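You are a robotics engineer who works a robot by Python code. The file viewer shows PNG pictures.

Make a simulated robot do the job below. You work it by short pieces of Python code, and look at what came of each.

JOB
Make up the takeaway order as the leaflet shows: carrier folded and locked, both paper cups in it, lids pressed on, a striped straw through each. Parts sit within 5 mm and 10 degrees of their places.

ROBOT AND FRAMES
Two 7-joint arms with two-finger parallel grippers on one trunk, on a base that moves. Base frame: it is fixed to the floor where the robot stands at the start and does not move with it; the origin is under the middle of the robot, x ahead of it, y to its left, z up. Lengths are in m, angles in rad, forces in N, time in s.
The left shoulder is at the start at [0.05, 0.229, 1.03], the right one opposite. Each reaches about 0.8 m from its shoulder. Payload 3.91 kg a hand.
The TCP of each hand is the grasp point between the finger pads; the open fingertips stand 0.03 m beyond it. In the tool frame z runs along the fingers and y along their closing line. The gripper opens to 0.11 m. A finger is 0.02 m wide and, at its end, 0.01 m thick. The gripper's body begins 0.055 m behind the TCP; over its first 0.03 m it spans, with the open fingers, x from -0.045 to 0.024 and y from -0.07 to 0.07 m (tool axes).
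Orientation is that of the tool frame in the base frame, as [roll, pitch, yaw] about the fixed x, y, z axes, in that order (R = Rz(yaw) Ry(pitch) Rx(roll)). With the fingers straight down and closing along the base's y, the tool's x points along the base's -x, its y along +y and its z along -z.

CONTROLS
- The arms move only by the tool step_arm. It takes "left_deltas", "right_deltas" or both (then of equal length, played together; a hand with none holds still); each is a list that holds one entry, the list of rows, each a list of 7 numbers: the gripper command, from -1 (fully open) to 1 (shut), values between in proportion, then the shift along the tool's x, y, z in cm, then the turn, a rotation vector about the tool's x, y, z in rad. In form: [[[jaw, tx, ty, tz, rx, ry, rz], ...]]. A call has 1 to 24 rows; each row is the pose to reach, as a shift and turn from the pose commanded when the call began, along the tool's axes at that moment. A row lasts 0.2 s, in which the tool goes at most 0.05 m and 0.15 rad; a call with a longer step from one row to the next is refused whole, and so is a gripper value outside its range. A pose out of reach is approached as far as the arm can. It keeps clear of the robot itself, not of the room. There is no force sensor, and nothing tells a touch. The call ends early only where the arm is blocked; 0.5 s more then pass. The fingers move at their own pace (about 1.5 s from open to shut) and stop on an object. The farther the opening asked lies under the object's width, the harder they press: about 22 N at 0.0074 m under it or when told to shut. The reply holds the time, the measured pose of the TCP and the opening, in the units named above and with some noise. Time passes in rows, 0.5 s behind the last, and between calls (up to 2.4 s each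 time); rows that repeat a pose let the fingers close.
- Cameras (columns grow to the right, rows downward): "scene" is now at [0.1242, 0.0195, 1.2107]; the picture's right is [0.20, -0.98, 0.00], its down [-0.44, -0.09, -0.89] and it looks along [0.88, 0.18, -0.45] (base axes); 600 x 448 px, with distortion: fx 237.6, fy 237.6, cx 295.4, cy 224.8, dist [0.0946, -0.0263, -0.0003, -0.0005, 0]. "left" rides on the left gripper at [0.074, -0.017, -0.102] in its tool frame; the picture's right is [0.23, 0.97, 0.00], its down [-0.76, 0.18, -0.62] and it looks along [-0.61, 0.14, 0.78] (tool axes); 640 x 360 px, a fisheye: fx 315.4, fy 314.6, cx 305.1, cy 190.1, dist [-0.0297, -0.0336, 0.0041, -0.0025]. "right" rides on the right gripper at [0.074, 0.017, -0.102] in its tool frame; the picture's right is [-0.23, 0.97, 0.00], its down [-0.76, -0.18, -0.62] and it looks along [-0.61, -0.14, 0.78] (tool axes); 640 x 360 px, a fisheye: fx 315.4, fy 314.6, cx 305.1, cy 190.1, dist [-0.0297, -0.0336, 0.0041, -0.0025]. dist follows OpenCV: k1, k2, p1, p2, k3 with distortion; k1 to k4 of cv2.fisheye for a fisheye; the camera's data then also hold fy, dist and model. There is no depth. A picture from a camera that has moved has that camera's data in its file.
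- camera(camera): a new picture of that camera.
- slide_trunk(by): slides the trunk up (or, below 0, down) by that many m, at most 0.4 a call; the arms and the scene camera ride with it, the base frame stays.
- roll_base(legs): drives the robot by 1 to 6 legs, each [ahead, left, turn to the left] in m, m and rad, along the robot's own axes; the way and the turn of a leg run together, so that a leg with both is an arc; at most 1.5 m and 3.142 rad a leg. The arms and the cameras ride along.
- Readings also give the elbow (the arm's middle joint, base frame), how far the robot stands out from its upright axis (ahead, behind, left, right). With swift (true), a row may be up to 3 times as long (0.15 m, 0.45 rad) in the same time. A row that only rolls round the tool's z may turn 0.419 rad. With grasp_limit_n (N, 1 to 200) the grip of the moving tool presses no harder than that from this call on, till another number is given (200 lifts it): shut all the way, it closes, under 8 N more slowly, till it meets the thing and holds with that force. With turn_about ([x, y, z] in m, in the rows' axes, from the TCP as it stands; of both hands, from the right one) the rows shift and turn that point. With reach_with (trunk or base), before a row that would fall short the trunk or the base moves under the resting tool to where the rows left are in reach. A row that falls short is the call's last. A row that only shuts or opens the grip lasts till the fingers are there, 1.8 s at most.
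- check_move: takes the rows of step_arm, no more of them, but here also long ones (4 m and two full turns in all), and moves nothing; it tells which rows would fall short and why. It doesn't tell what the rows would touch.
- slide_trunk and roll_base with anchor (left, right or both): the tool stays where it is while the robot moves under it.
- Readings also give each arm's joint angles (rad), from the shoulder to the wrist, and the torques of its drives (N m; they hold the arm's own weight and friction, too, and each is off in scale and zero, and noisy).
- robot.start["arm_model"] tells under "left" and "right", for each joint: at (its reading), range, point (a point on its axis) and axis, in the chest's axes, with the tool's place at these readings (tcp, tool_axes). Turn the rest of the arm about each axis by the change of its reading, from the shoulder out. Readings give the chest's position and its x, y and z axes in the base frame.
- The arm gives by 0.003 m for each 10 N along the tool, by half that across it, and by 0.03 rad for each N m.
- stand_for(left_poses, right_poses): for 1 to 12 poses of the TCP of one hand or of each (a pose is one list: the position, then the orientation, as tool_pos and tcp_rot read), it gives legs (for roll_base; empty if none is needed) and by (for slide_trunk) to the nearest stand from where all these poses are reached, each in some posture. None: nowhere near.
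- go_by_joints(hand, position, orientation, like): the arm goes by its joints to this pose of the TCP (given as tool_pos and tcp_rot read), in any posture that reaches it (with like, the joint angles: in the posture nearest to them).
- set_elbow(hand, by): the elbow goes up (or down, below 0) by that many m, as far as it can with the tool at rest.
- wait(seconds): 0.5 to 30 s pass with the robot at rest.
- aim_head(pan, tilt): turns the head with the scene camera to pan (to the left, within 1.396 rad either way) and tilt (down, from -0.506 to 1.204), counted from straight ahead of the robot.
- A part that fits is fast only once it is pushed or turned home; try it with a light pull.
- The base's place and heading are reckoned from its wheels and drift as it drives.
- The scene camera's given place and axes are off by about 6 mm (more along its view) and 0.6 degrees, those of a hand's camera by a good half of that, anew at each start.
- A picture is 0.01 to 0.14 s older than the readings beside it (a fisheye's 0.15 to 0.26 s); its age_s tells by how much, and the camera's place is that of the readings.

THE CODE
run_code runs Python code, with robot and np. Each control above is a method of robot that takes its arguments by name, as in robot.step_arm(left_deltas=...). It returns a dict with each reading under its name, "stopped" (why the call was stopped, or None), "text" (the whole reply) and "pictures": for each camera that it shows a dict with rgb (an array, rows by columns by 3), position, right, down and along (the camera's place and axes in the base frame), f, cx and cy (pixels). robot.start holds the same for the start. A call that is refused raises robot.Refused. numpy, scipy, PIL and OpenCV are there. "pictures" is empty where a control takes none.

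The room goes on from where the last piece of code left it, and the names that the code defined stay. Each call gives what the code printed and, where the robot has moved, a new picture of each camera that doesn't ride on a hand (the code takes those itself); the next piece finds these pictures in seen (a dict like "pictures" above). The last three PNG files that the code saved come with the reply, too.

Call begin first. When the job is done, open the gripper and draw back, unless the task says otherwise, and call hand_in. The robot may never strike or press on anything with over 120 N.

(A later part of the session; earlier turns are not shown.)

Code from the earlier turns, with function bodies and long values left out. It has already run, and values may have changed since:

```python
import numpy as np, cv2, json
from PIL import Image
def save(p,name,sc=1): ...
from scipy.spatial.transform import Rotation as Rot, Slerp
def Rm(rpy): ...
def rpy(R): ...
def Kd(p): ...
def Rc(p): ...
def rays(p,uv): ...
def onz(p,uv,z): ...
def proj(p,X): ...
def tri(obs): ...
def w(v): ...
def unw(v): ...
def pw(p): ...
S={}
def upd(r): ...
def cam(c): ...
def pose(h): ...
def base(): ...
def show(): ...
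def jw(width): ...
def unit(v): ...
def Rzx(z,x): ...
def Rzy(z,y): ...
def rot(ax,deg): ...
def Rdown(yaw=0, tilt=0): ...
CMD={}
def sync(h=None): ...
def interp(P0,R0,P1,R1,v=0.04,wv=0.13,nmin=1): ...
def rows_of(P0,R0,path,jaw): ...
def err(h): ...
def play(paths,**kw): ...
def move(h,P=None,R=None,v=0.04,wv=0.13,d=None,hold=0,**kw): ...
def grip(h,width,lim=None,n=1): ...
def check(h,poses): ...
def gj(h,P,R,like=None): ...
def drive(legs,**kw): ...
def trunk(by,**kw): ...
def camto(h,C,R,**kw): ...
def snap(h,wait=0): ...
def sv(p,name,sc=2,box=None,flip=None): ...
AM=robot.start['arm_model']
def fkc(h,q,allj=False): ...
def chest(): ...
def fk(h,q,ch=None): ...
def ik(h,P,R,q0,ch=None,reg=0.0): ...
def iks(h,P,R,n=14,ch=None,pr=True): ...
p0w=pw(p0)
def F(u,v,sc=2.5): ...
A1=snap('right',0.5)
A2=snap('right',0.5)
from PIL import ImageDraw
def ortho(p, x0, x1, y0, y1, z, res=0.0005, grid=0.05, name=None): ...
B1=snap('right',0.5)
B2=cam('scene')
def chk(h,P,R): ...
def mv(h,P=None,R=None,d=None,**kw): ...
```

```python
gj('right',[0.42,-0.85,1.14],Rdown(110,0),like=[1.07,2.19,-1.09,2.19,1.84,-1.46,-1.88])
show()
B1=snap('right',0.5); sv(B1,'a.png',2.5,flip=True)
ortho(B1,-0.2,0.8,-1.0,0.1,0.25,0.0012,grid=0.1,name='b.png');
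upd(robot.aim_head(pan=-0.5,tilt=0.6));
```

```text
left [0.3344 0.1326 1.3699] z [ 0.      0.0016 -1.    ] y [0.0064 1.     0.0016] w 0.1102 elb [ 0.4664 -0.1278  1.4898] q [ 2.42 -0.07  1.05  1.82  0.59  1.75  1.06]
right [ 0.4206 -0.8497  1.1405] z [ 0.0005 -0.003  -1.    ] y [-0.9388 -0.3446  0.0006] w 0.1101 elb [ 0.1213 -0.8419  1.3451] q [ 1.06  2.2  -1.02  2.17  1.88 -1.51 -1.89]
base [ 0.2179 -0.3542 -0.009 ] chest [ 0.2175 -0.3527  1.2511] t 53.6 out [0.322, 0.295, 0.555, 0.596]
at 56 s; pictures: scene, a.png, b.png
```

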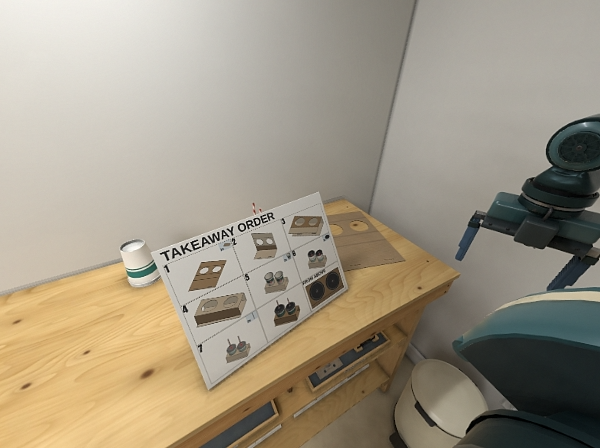

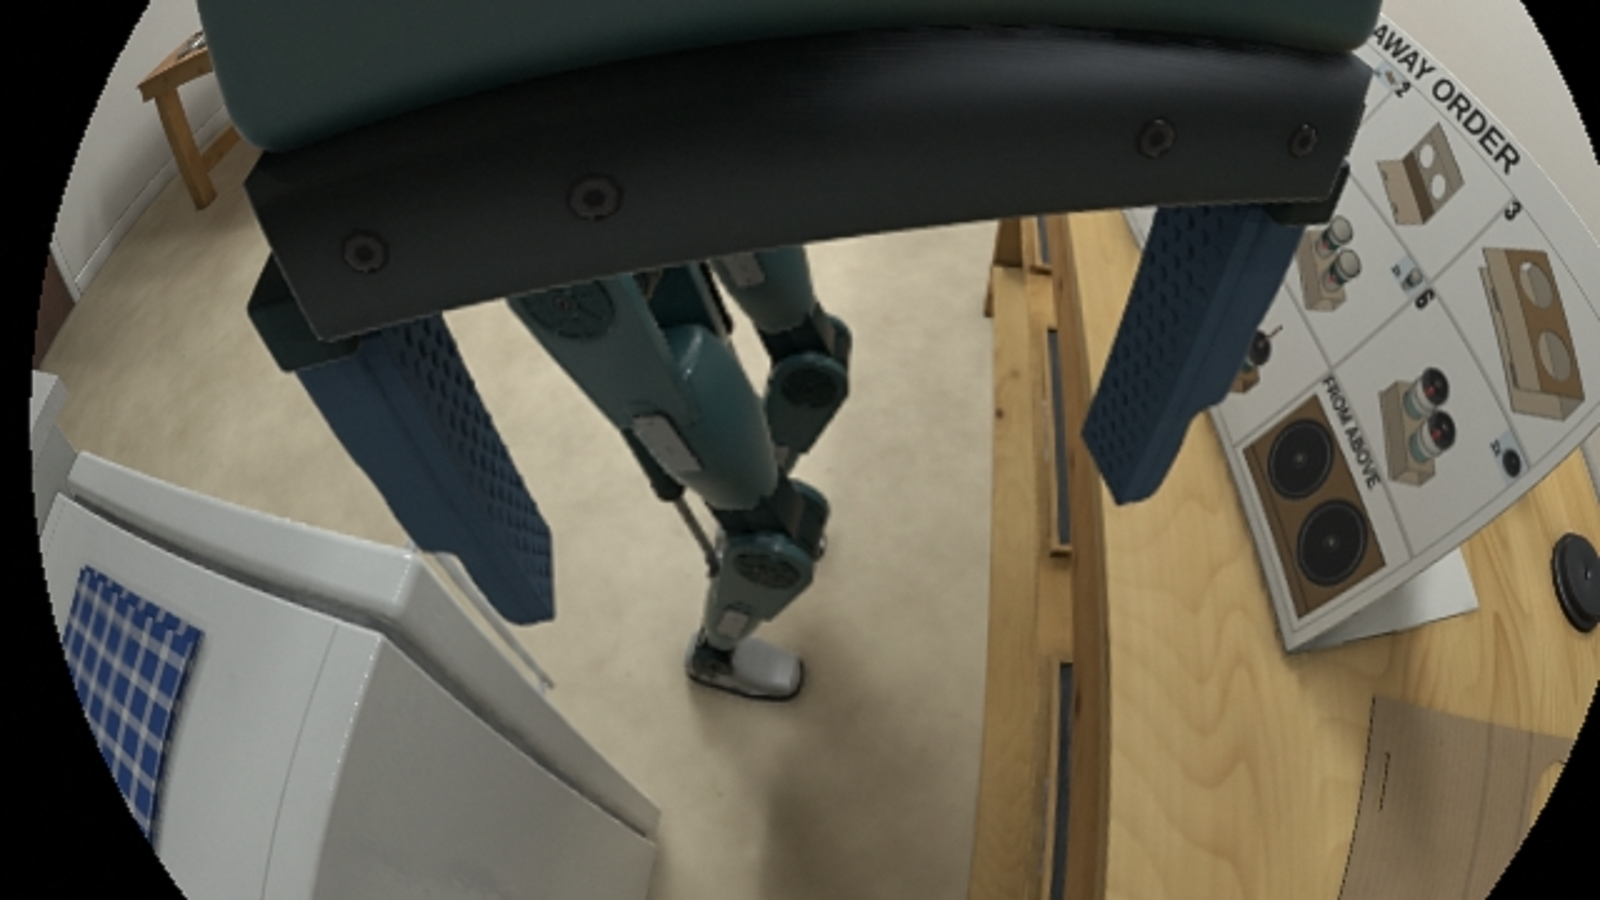

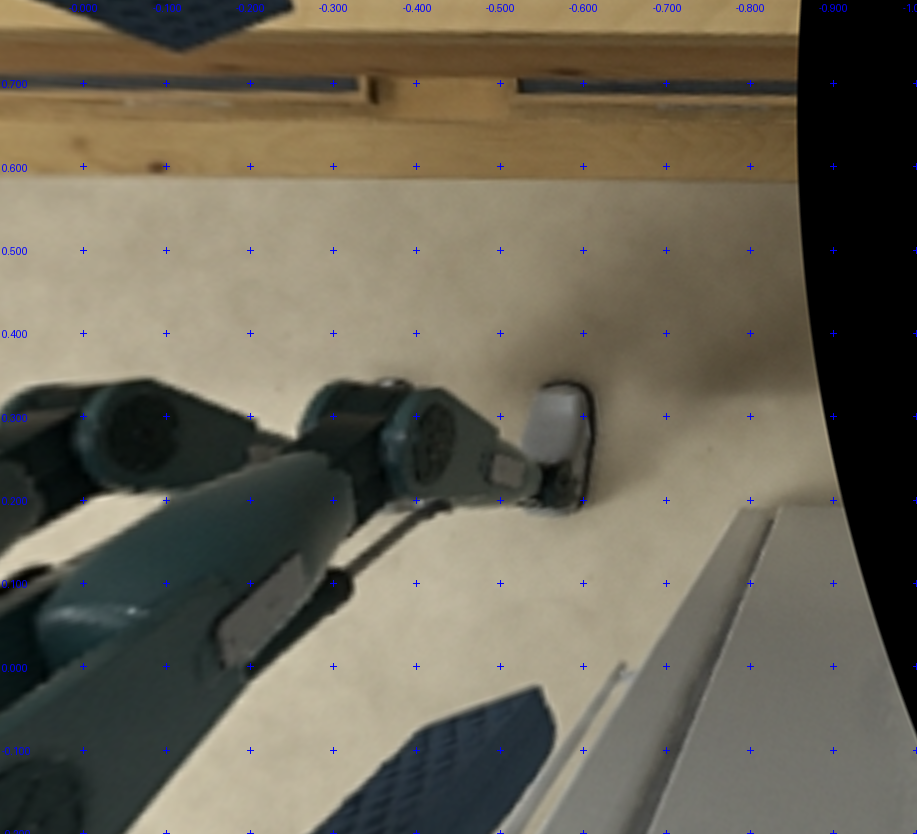

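```python
def chat(x,y,th,z): return np.array([x,y,z]),Rot.from_euler('z',th).as_matrix()
ch=chat(0.22,-0.45,0,1.15)
for P,R in [([0.777,-0.926,1.0],Rdown(-16)),([0.777,-0.926,0.896],Rdown(-16)),([0.63,-0.90,0.896],Rdown(-90))]:
    iks('right',P,R,ch=ch,n=10); print()
```

```text
[1.75 0.01 1.77 0.91 1.31 1.52 2.52] margin 0.42 elbow [ 0.58 -0.7   1.2 ]
[ 1.74  0.01  1.75  0.91 -1.82 -1.53 -0.62] margin 0.41 elbow [ 0.58 -0.7   1.2 ]
[ 1.73  0.9  -1.74  0.91  1.68 -1.6   0.29] margin 0.41 elbow [ 0.48 -0.91  1.18]
[ 1.73  0.9  -1.74  0.91 -1.47  1.6  -2.85] margin 0.15 elbow [ 0.48 -0.91  1.18]

[ 1.44  0.89 -1.56  0.89  1.57 -1.45  0.28] margin 0.56 elbow [ 0.48 -0.91  1.12]
[1.53 0.02 1.74 0.89 1.5  1.41 2.51] margin 0.42 elbow [ 0.58 -0.7   1.13]
[ 1.5   0.02  1.69  0.89 -1.59 -1.43 -0.63] margin 0.42 elbow [ 0.58 -0.7   1.13]
[ 1.47  0.89 -1.61  0.89 -1.54  1.43 -2.86] margin 0.14 elbow [ 0.48 -0.91  1.13]

[ 1.31  1.39 -1.48  1.73 -1.64  1.42 -1.23] margin 0.59 elbow [ 0.34 -0.98  1.13]
[ 1.28  1.39 -1.44  1.73  1.49 -1.43  1.91] margin 0.58 elbow [ 0.34 -0.98  1.13]
[-0.71  2.07  0.18  1.73 -1.23  0.96 -1.3 ] margin 0.44 elbow [ 0.38 -0.95  1.25]
[-0.72  2.05  0.22  1.73  1.89 -0.99  1.85] margin 0.43 elbow [ 0.38 -0.95  1.25]
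[ 1.85 -0.18  2.1   1.73 -1.8  -1.07  0.16] margin 0.22 elbow [ 0.57 -0.64  1.23]
[ 1.22 -0.28  1.37  1.73  1.89  1.72 -2.95] margin 0.05 elbow [ 0.56 -0.61  1.05]
at 56 s; pictures: none, as the robot has not moved
```

```python
gj('right',[0.62,-0.86,1.2],Rdown(-16),like=[1.9,1.1,-1.9,1.6,1.7,-1.7,0.3])
drive([[0,-0.09,0]])
trunk(-0.08)
show()
mv('right',[0.74,-0.93,1.05],Rdown(-16))
show()
C1=snap('right',0.5); sv(C1,'a.png',2.5,flip=True)
ortho(C1,0.6,1.1,-1.15,-0.7,0.866,0.0005,name='b.png');
```

```text
base [ 0.2169 -0.4451 -0.009 ]
left [0.3346 0.042  1.291 ] z [ 0.      0.0016 -1.    ] y [0.0064 1.     0.0016] w 0.1102 elb [ 0.4696 -0.2193  1.4116] q [ 2.42 -0.07  1.05  1.82  0.59  1.74  1.05]
right [ 0.6196 -0.9499  1.1198] z [-0.0026 -0.0019 -1.    ] y [ 0.2739  0.9618 -0.0026] w 0.1101 elb [ 0.3425 -0.9723  1.2081] q [ 1.99  1.36 -1.64  1.51  1.64 -1.92  0.42]
base [ 0.217  -0.4455 -0.009 ] chest [ 0.2168 -0.4419  1.1744] t 62.0 out [0.454, 0.295, 0.555, 0.581]
left [0.3352 0.042  1.2906] z [ 0.      0.0016 -1.    ] y [0.0064 1.     0.0016] w 0.1102 elb [ 0.4696 -0.2193  1.4116] q [ 2.42 -0.07  1.05  1.83  0.6   1.74  1.05]
right [ 0.7392 -0.9313  1.05  ] z [-0.0059  0.0011 -1.    ] y [ 0.2739  0.9618 -0.0006] w 0.1101 elb [ 0.4408 -0.9292  1.2051] q [ 1.76  1.01 -1.66  1.07  1.62 -1.69  0.33]
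base [ 0.217  -0.4455 -0.009 ] chest [ 0.2169 -0.4419  1.1744] t 63.3 out [0.575, 0.295, 0.555, 0.554]
at 64 s; pictures: scene, a.png, b.png
```

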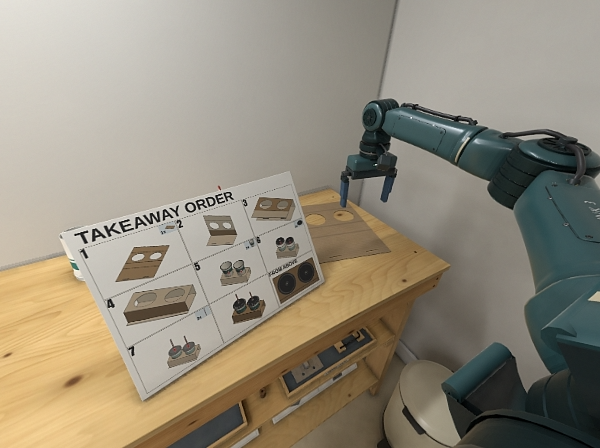

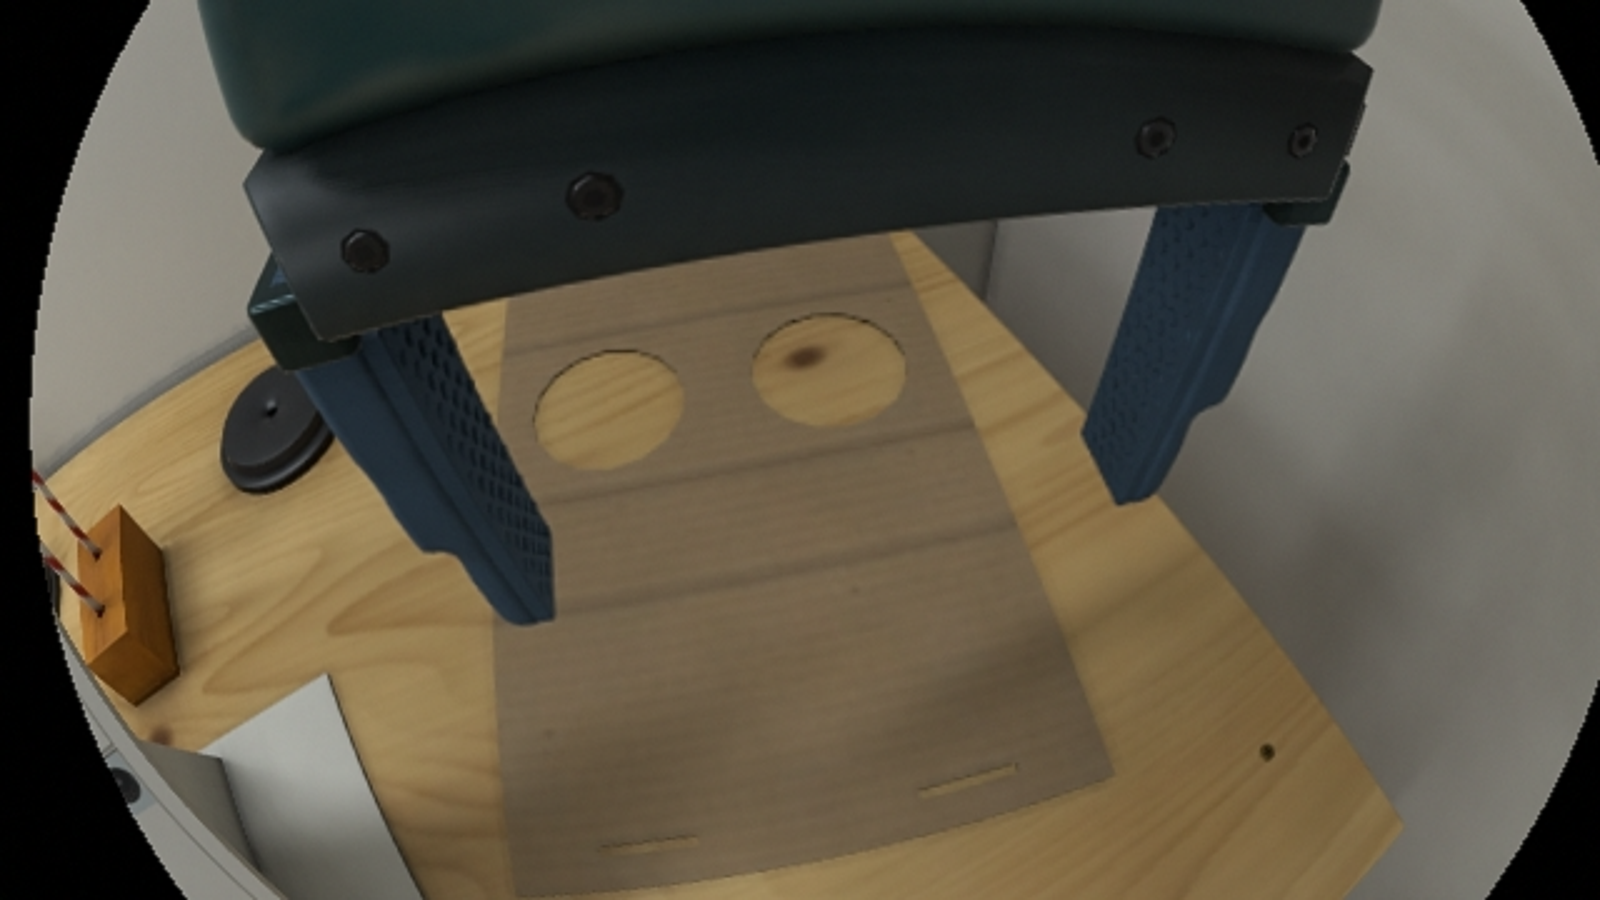

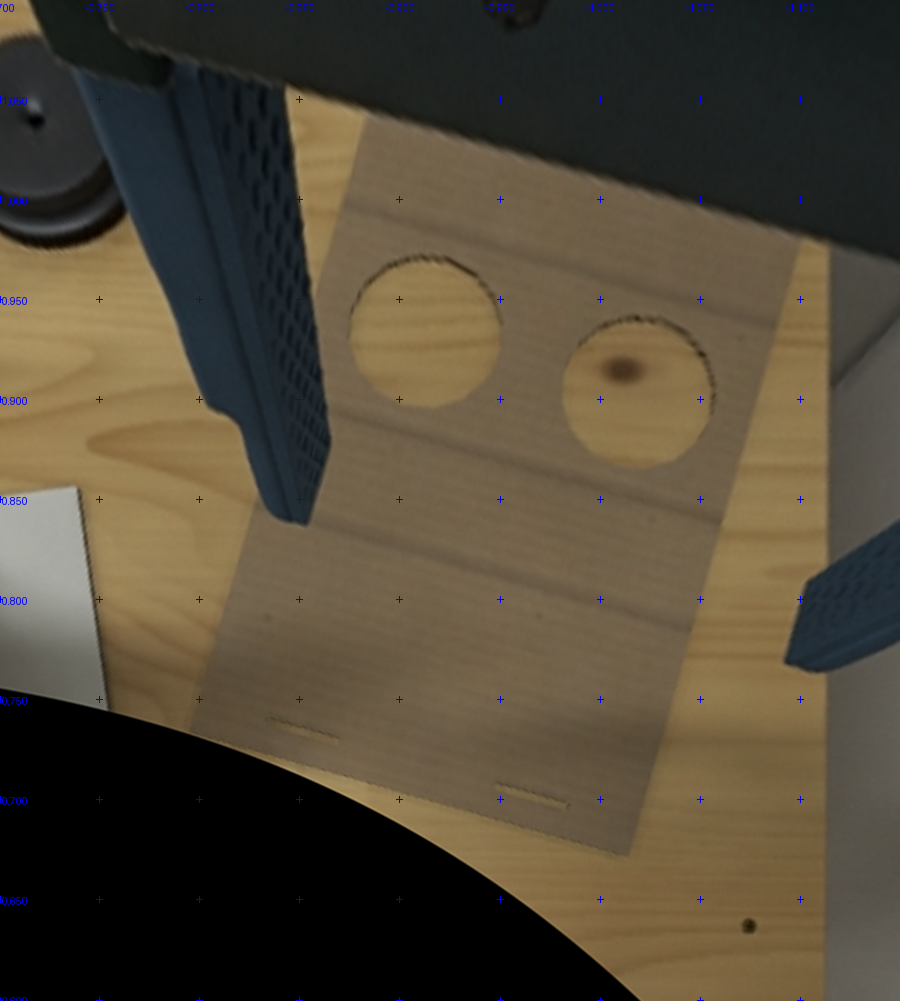

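```python
def jac(h,q):
    c,Rch=chest(); m=AM[h]; R=np.eye(3); t=np.zeros(3); ax=[];pt=[]
    for i in range(7):
        a=unit(m['axis'][i]); p=np.array(m['point'][i]); pt.append(R@p+t); ax.append(R@a)
        Ri=Rot.from_rotvec(a*(q[i]-m['at'][i])).as_matrix(); t=R@(p-Ri@p)+t; R=R@Ri
    P=R@np.array(m['tcp'])+t
    return np.vstack([Rch@np.array([np.cross(a,P-p) for a,p in zip(ax,pt)]).T,Rch@np.array(ax).T])
def meas(h,n=4):
    Ps=[];Rs=[];T=[]
    for i in range(n):
        cam(h); P,R=pose(h); Ps.append(P);Rs.append(R);T.append(S[h+'_joint torques'])
    return np.mean(Ps,0),Rot.from_matrix(np.array(Rs)).mean().as_matrix(),np.mean(T,0)
def force(h,dT):
    J=jac(h,S[h+'_joint angles'])[:3]
    return -np.linalg.lstsq(J.T,dT,rcond=None)[0]
def resync(h,n=5):
    P,R,T=meas(h,n); CMD[h]=(P,R)
def probe(h,d,n,stopF=4,nm=3,stopE=0.0012):
    P,R,T0=meas(h,nm); e0=P-CMD[h][0]; d=np.array(d,float); u=unit(d)
    for i in range(n):
        if not move(h,d=d): break
        P,R,T=meas(h,nm); e=P-CMD[h][0]-e0; Fv=force(h,T-T0)
        print(i,'cmd',CMD[h][0],'meas',P,'e %.2f mm'%(-e@u*1000),'F',np.round(Fv,1))
        if -Fv@u>stopF and -e@u>stopE*0.5 or -e@u>stopE: break
resync('right')
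mv('right',[0.776,-0.926,0.915],Rdown(-16))
move('right',[0.776,-0.926,0.903],v=0.01)
probe('right',[0,0,-0.001],12)
```

```text
0 cmd [ 0.776 -0.926  0.902] meas [ 0.7761 -0.9248  0.9019] e 0.30 mm F [-1.3 -0.2 -0.4]
1 cmd [ 0.776 -0.926  0.901] meas [ 0.7783 -0.9242  0.9014] e 0.80 mm F [-1.7  0.4  0.3]
2 cmd [ 0.776 -0.926  0.9  ] meas [ 0.7782 -0.9268  0.9001] e 0.50 mm F [-1.6  0.   0.4]
3 cmd [ 0.776 -0.926  0.899] meas [ 0.7756 -0.926   0.8995] e 0.90 mm F [-0.8  0.2  0.2]
4 cmd [ 0.776 -0.926  0.898] meas [ 0.7775 -0.9259  0.8985] e 0.90 mm F [-0.3 -0.1 -0.5]
5 cmd [ 0.776 -0.926  0.897] meas [ 0.7761 -0.9259  0.8959] e -0.70 mm F [-0.9  0.  -0.1]
6 cmd [ 0.776 -0.926  0.896] meas [ 0.7771 -0.9266  0.8962] e 0.60 mm F [-2.4  0.6  1. ]
7 cmd [ 0.776 -0.926  0.895] meas [ 0.7766 -0.9251  0.8946] e 0.00 mm F [ 0.1  0.5 -0.8]
8 cmd [ 0.776 -0.926  0.894] meas [ 0.7778 -0.9259  0.8934] e -0.20 mm F [-0.3 -0.   0.1]
9 cmd [ 0.776 -0.926  0.893] meas [ 0.7771 -0.9256  0.8928] e 0.20 mm F [-1.3  0.3  0.4]
10 cmd [ 0.776 -0.926  0.892] meas [ 0.777  -0.9255  0.8926] e 1.00 mm F [-2.8  0.5  3. ]
11 cmd [ 0.776 -0.926  0.891] meas [ 0.7771 -0.9254  0.8924] e 1.80 mm F [-2.5 -0.1  3.2]
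at 72 s; pictures: scene
```

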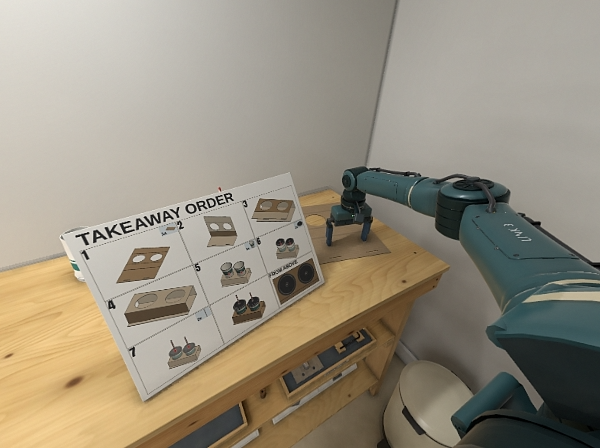

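```python
D0=snap('right')
move('right',[0.746,-0.936,0.8905],v=0.01)
D1=snap('right',0.5); sv(D1,'a.png',2.5,flip=True)
print(meas('right')[0])
upd(robot.aim_head(pan=-0.7,tilt=0.6)); s1=cam('scene')
ortho(s1,0.5,1.1,-1.15,-0.7,0.863,0.0007,name='b.png');
```

```text
[ 0.7477 -0.9357  0.8927]
at 75 s; pictures: scene, a.png, b.png
```

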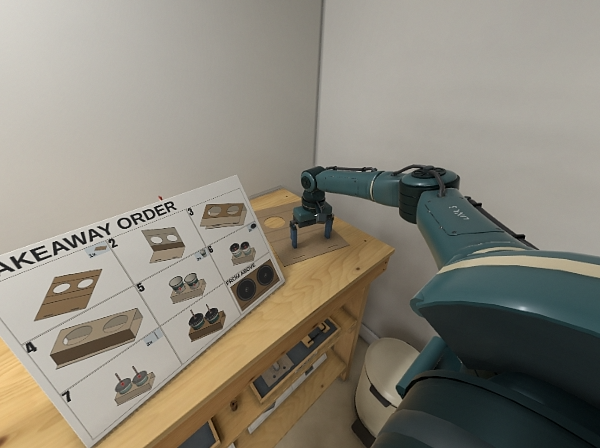

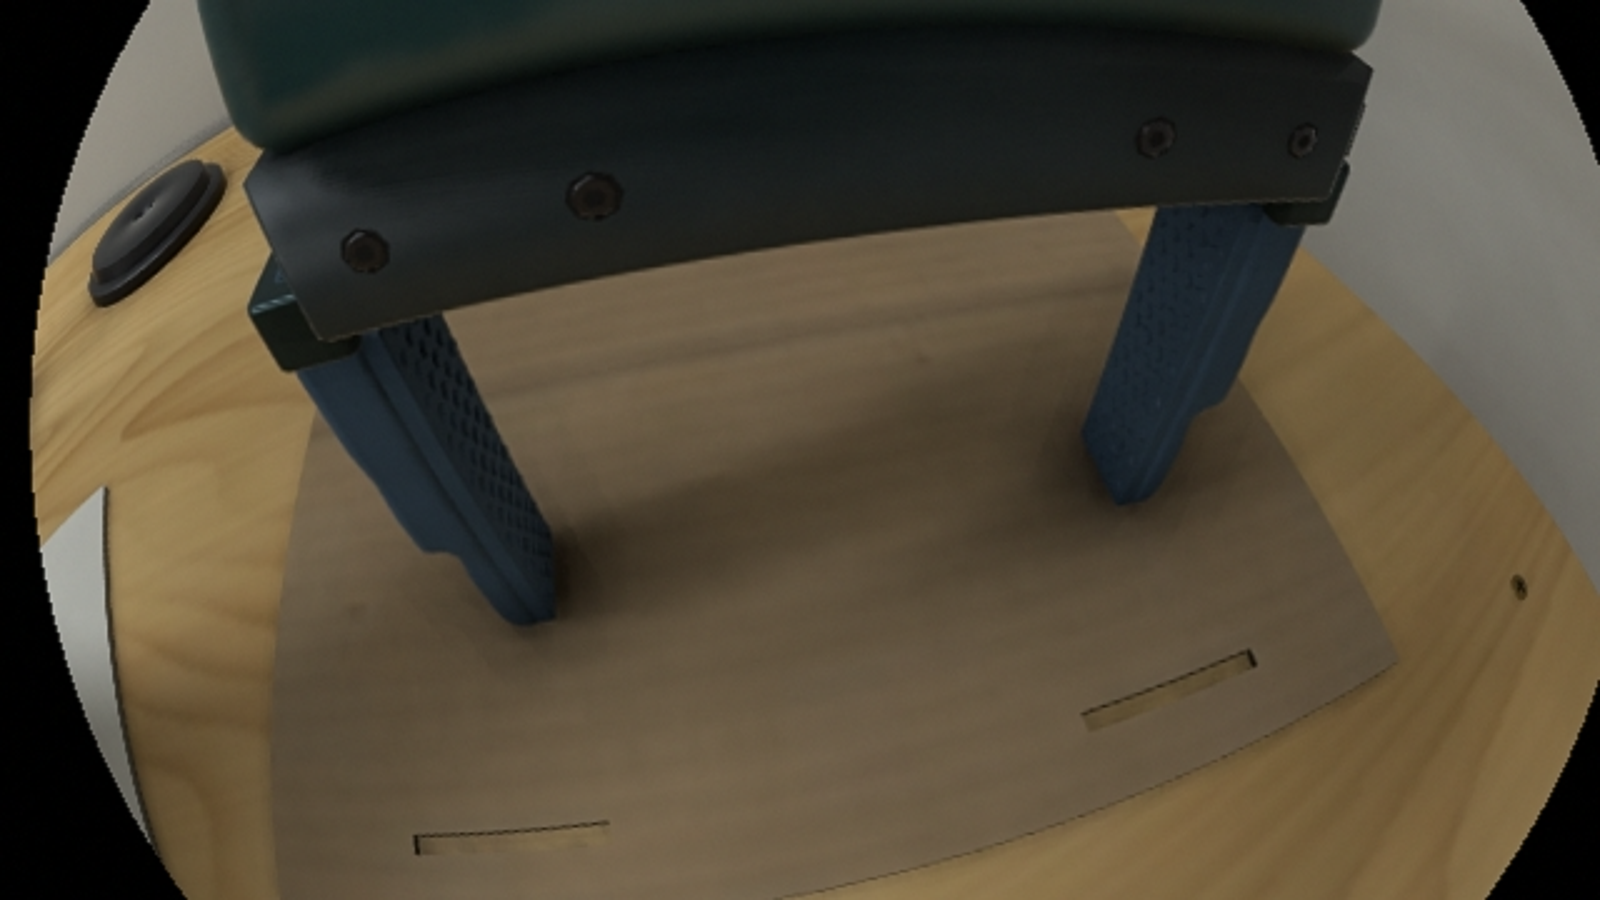

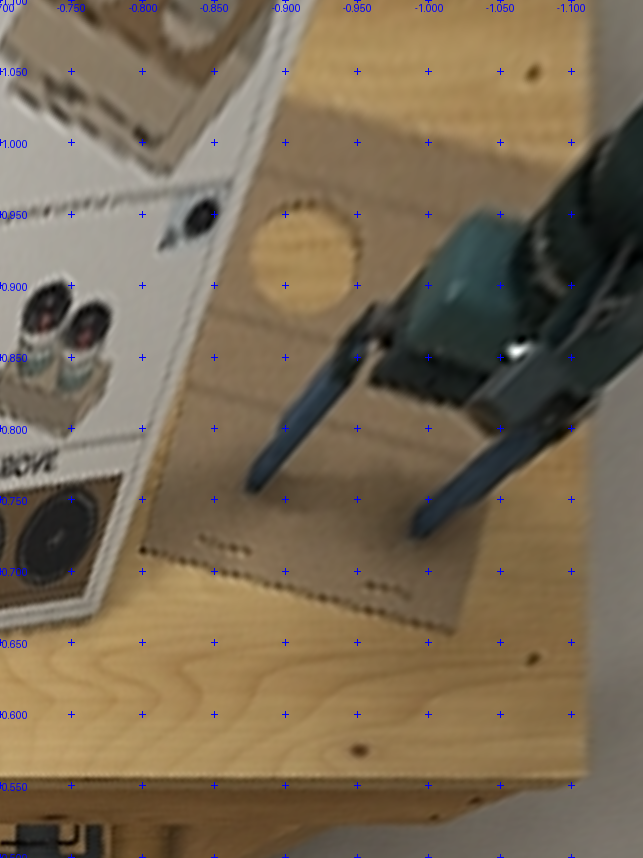

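```python
print('wall foot',onz(p0w,[(385,323),(378,319)],0), onz(s1,[(370,343),(361,333)],0))
move('right',[0.746,-0.936,0.8893],v=0.01)
move('right',[0.70,-0.925,0.8893],Rdown(-48),v=0.006,wv=0.04)
print(meas('right')[0])
D1=snap('right',0.5); ortho(D1,0.5,1.0,-1.2,-0.7,0.863,0.0006,name='a.png');
s1=cam('scene')
ortho(s1,0.45,1.1,-1.25,-0.7,0.863,0.0007,name='b.png');
```

```text
wall foot [[ 0.2519 -1.2936  0.    ]
 [ 0.2957 -1.2978  0.    ]] [[ 0.6278 -1.3271  0.    ]
 [ 0.6962 -1.3369  0.    ]]
[ 0.701  -0.9245  0.8923]
at 79 s; pictures: scene, a.png, b.png
```

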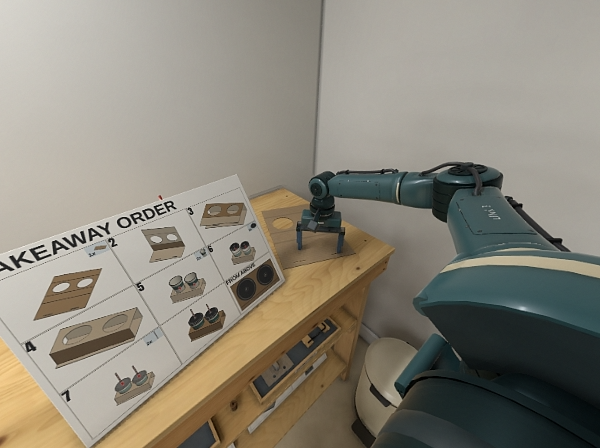

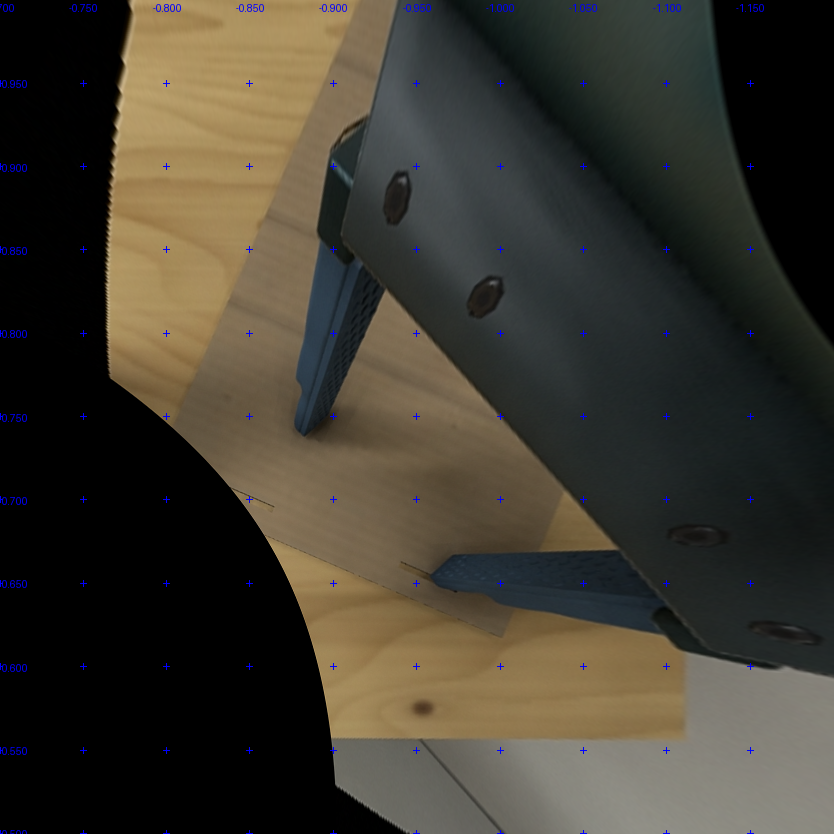

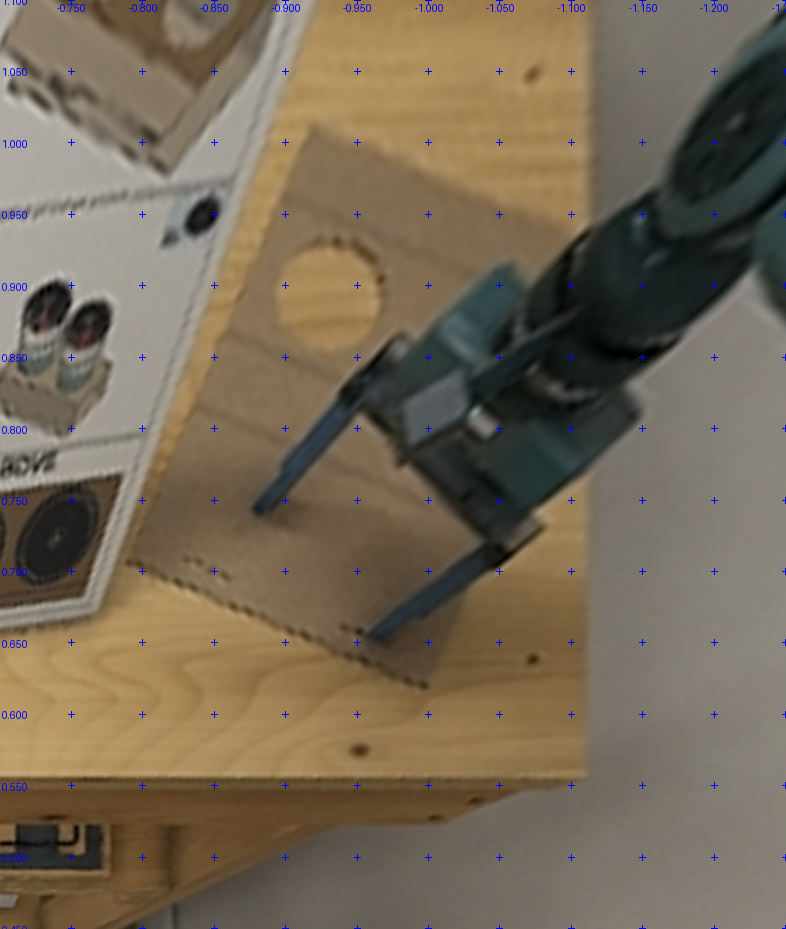

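```python
move('right',d=[0,0,0.03],v=0.02)
mv('right',[0.83,-0.965,1.0],Rdown(-24))
C1=snap('right',0.5); sv(C1,'a.png',2.5,flip=True)
ortho(C1,0.75,1.05,-1.15,-0.8,0.8625,0.0004,grid=0.025,name='b.png');show()
```

```text
NOT MOVED: right hand would fall short: row 2 (row 2: the arm is stretched; short by 0.03 m and 0.07 rad; no clear posture reaches the last pose from here; it does with the base 0.1 m ahead and 0.0 to the left; it does with the tool turned by [0.349, -0.384, 0.0] rad about the base axes; with reach_with the robot looks for a place from which the rows are in reach)
left [0.3346 0.0433 1.2904] z [ 0.      0.0016 -1.    ] y [0.0064 1.     0.0016] w 0.1102 elb [ 0.4666 -0.221   1.4129] q [ 2.41 -0.07  1.06  1.83  0.6   1.74  1.05]
right [ 0.7006 -0.925   0.92  ] z [ 0.0064  0.0058 -1.    ] y [0.7422 0.6701 0.0086] w 0.1101 elb [ 0.4055 -0.9472  1.1641] q [ 1.52  1.16 -1.71  1.31  1.6  -1.38  0.98]
base [ 0.217  -0.4455 -0.009 ] chest [ 0.2161 -0.4427  1.1737] t 80.5 out [0.547, 0.295, 0.555, 0.564]
at 80 s; pictures: scene, a.png, b.png
```

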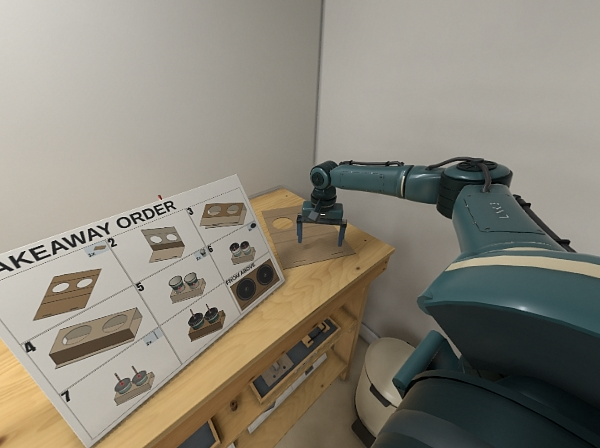

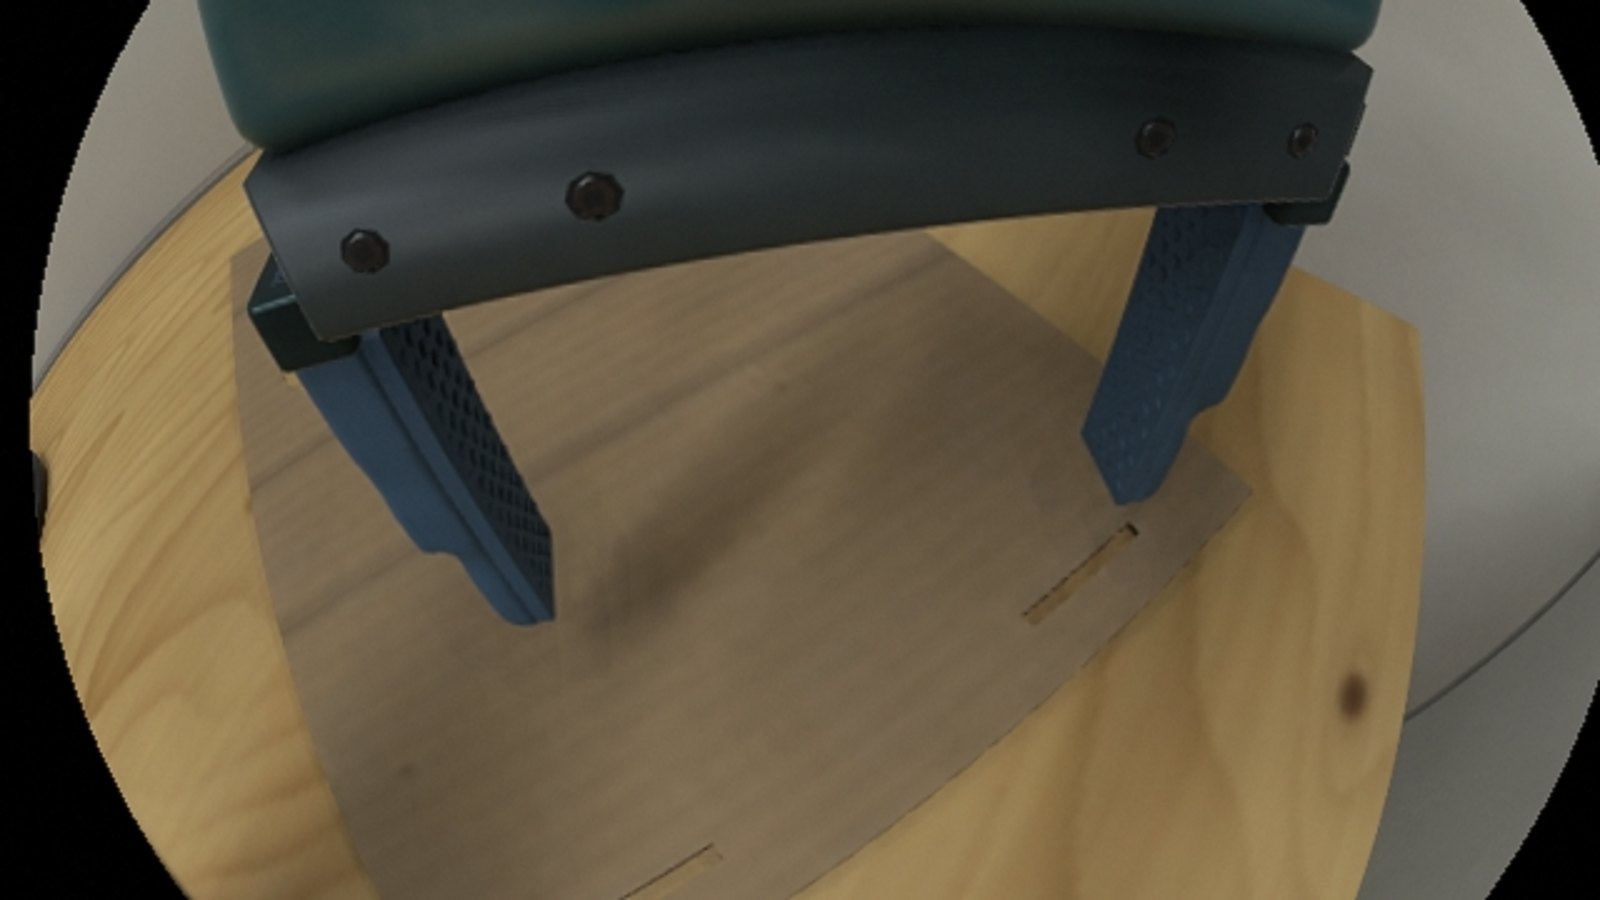

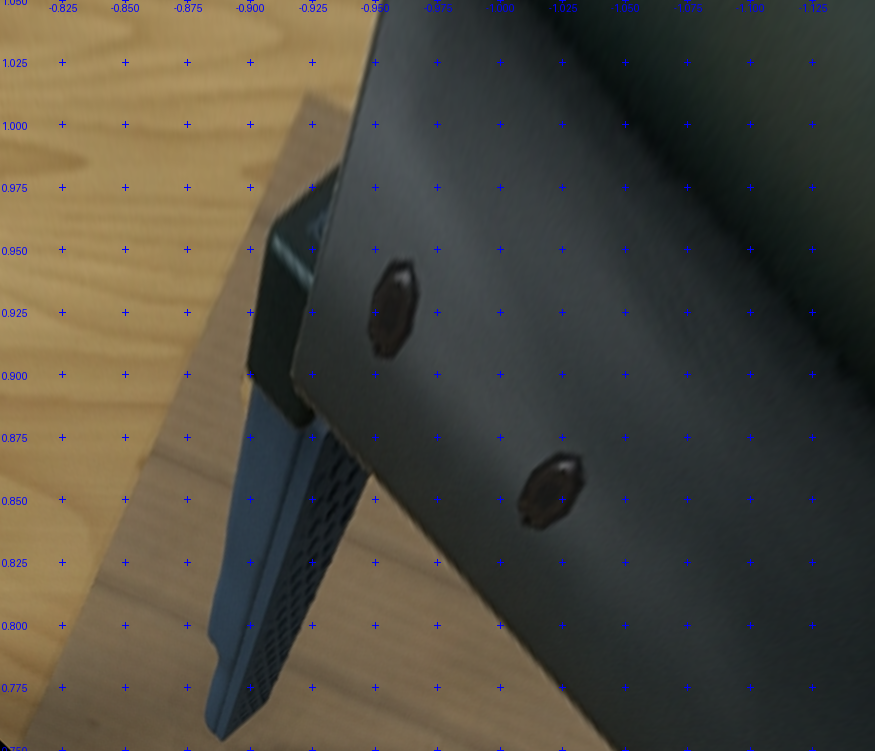

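```python
mv('right',[0.68,-0.95,1.0],Rdown(-24))
drive([[0.10,0,0]])
resync('right')
mv('right',[0.84,-0.97,1.0],Rdown(-24))
C1=snap('right',0.5)
ortho(C1,0.75,1.05,-1.15,-0.8,0.8625,0.0004,grid=0.025,name='b.png');show()
```

```text
STOPPED: stopped in leg 1: the robot was blocked (the scanner: something stands in the base's way); the commanded pose is now the measured one
base [ 0.2966 -0.4474 -0.009 ]
left [0.4148 0.0402 1.2907] z [-0.     -0.0006 -1.    ] y [ 0.0084  1.     -0.0006] w 0.1102 elb [ 0.5484 -0.2201  1.4099] q [ 2.41 -0.07  1.06  1.83  0.6   1.74  1.05]
right [ 0.8393 -0.9698  0.9994] z [-0.0008  0.0032 -1.    ] y [0.409  0.9125 0.0026] w 0.1101 elb [ 0.5432 -0.9124  1.1829] q [ 1.61  0.93 -1.59  0.81  1.58 -1.6   0.29]
base [ 0.2966 -0.4474 -0.009 ] chest [ 0.2972 -0.4444  1.1749] t 87.8 out [0.594, 0.295, 0.555, 0.591]
at 88 s; pictures: scene, b.png
```

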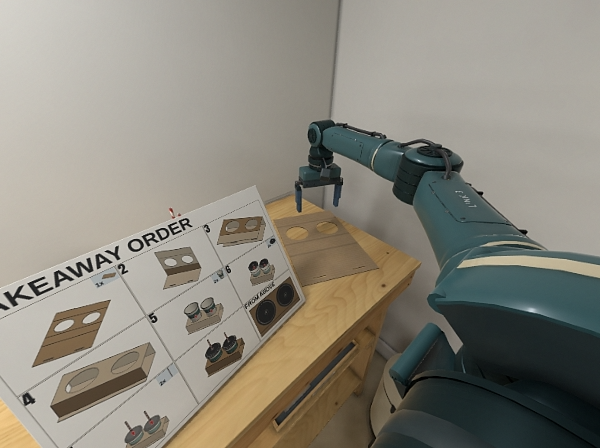

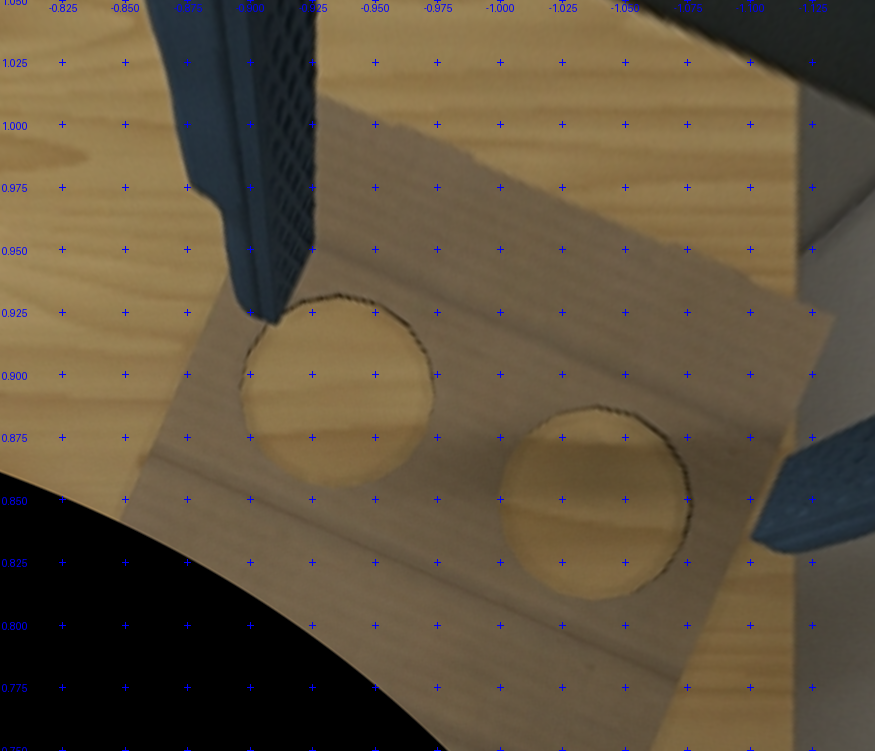

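```python
mv('right',[0.80,-0.93,1.0],Rdown(-24))
drive([[-0.005,-0.05,0]])
resync('right')
print(chk('right',[0.8712,-0.9865,0.892],Rdown(-23.4)))
show()
```

```text
STOPPED: stopped in leg 1: the robot was blocked (the scanner: something stands in the base's way); the commanded pose is now the measured one
base [ 0.2919 -0.4846 -0.012 ]
every row is in reach
left [0.4089 0.0005 1.2902] z [-0.001  -0.0006 -1.    ] y [ 0.0074  1.     -0.0006] w 0.1102 elb [ 0.5432 -0.2624  1.4152] q [ 2.41 -0.07  1.06  1.84  0.6   1.73  1.05]
right [ 0.7945 -0.9702  1.0014] z [-0.0008  0.0032 -1.    ] y [0.409  0.9125 0.0026] w 0.1101 elb [ 0.4909 -0.9817  1.1836] q [ 1.61  1.11 -1.59  1.23  1.58 -1.59  0.53]
base [ 0.2919 -0.4846 -0.012 ] chest [ 0.2918 -0.4827  1.1784] t 92.0 out [0.554, 0.295, 0.555, 0.555]
at 92 s; pictures: scene
```

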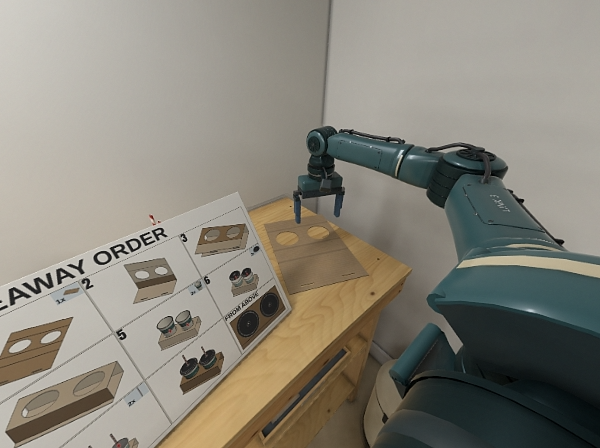

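```python
grip('right',0.07)
mv('right',[0.8712,-0.9865,0.915],Rdown(-23.4))
resync('right')
move('right',[0.8712,-0.9865,0.896],Rdown(-23.4),v=0.01)
probe('right',[0,0,-0.001],9,stopF=2.5)
D1=snap('right',0.5); sv(D1,'a.png',2.5,flip=True); show()
```

```text
right width 0.0701
0 cmd [ 0.8712 -0.9865  0.895 ] meas [ 0.871  -0.9865  0.8953] e 1.10 mm F [ 0.8  1.  -0.1]
1 cmd [ 0.8712 -0.9865  0.894 ] meas [ 0.8723 -0.9867  0.8948] e 1.60 mm F [-0.1 -0.3  1.4]
left [0.409  0.0006 1.2902] z [-0.001  -0.0006 -1.    ] y [ 0.0074  1.     -0.0006] w 0.1102 elb [ 0.5432 -0.2624  1.4152] q [ 2.41 -0.07  1.06  1.84  0.6   1.73  1.05]
right [ 0.8723 -0.9865  0.8947] z [-0.0048 -0.0062 -1.    ] y [ 0.3925  0.9197 -0.0076] w 0.0701 elb [ 0.5922 -0.8884  1.1346] q [ 1.39  0.66 -1.55  0.4   1.59 -1.41  0.14]
base [ 0.2919 -0.4846 -0.012 ] chest [ 0.2918 -0.4827  1.1784] t 96.0 out [0.632, 0.295, 0.555, 0.559]
at 96 s; pictures: scene, a.png
```

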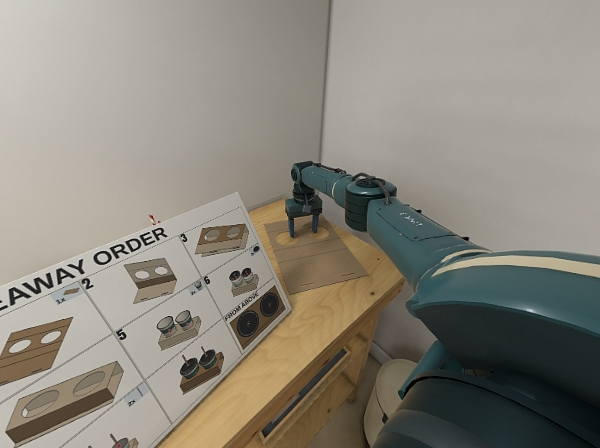

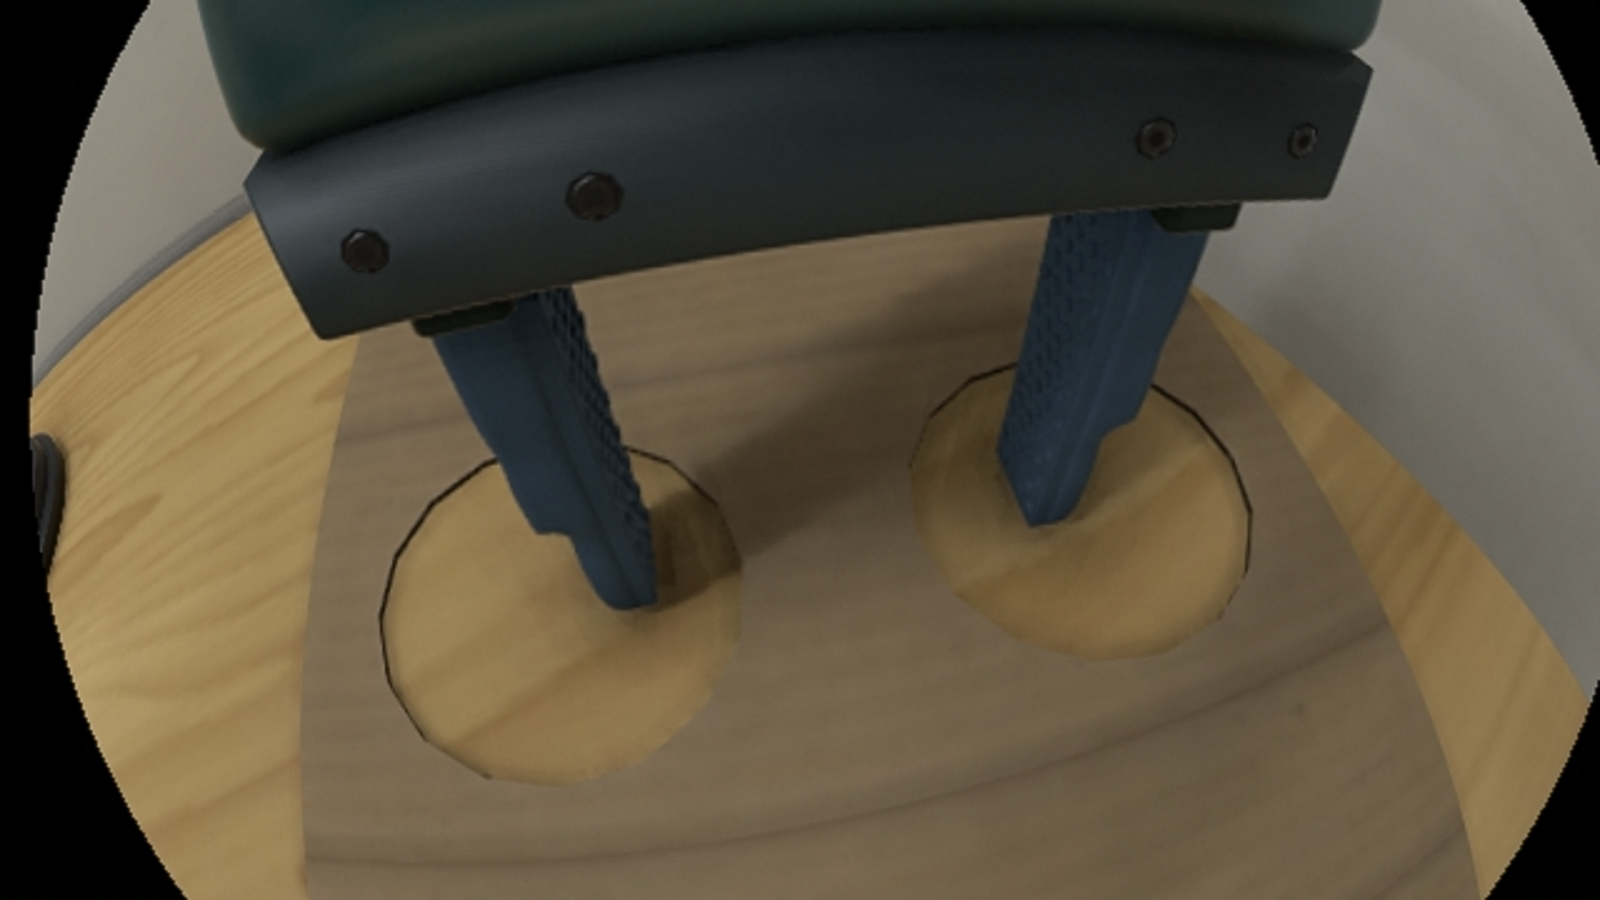

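```python
import time
t0=time.time()
probe('right',[0,0,-0.001],7,stopF=3,nm=8,stopE=0.0016)
print(time.time()-t0)
```

```text
0 cmd [ 0.8712 -0.9865  0.893 ] meas [ 0.8719 -0.9874  0.8925] e -1.20 mm F [-0.9  0.8  1. ]
1 cmd [ 0.8712 -0.9865  0.892 ] meas [ 0.8718 -0.9866  0.8944] e 1.70 mm F [-0.6  0.7  0.2]
61.70303297042847
at 97 s; pictures: scene
```

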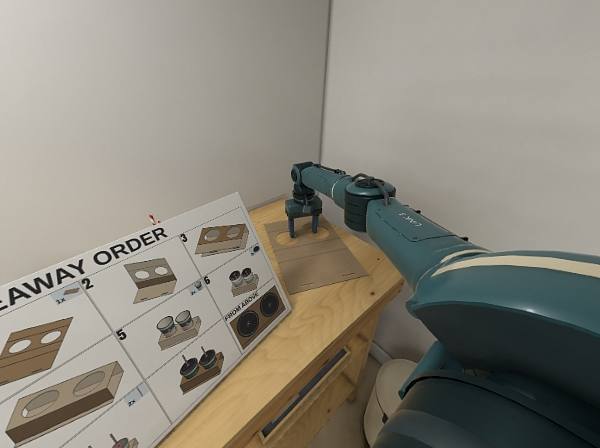

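```python
t0=time.time()
for i in range(2): cam('right'); print(pose('right')[0],S['right_joint angles'],S['right_joint torques'],S['t'])
print(time.time()-t0); t0=time.time()
for i in range(6): upd(robot.wait(seconds=0.5)); print(pose('right')[0],fk('right',S['right_joint angles'])[0],S['right_joint torques'],S['t'])
print(time.time()-t0)
```

```text
[ 0.8718 -0.9866  0.8944] [1.389, 0.653, -1.552, 0.394, 1.595, -1.405, 0.136] [16.13, 2.65, 3.74, -1.3, 0.29, -0.04, -0.26] 96.9
[ 0.8718 -0.9866  0.8944] [1.389, 0.653, -1.552, 0.394, 1.595, -1.405, 0.136] [16.13, 2.65, 3.74, -1.3, 0.29, -0.04, -0.26] 96.9
4.9720306396484375
[ 0.8718 -0.9866  0.8943] [ 0.8719 -0.9851  0.8923] [16.28, 3.22, 3.51, -0.61, 0.33, -0.06, -0.22] 97.4
[ 0.8718 -0.9866  0.8944] [ 0.8719 -0.9851  0.8923] [15.92, 2.77, 3.15, -0.88, 0.37, -0.08, -0.22] 97.9
[ 0.8718 -0.9867  0.8944] [ 0.8719 -0.9851  0.8923] [16.12, 2.61, 3.3, -1.09, 0.37, -0.13, -0.23] 98.4
[ 0.8718 -0.9867  0.8944] [ 0.8719 -0.9851  0.8923] [16.02, 2.5, 3.65, -0.65, 0.41, -0.16, -0.24] 99.0
[ 0.8718 -0.9866  0.8944] [ 0.8719 -0.9851  0.8923] [16.57, 2.9, 3.2, -0.95, 0.34, -0.14, -0.32] 99.5
[ 0.8718 -0.9866  0.8944] [ 0.8719 -0.9851  0.8923] [16.14, 3.11, 3.3, -0.89, 0.39, -0.08, -0.21] 100.0
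3.5686252117156982
at 100 s; pictures: scene
```

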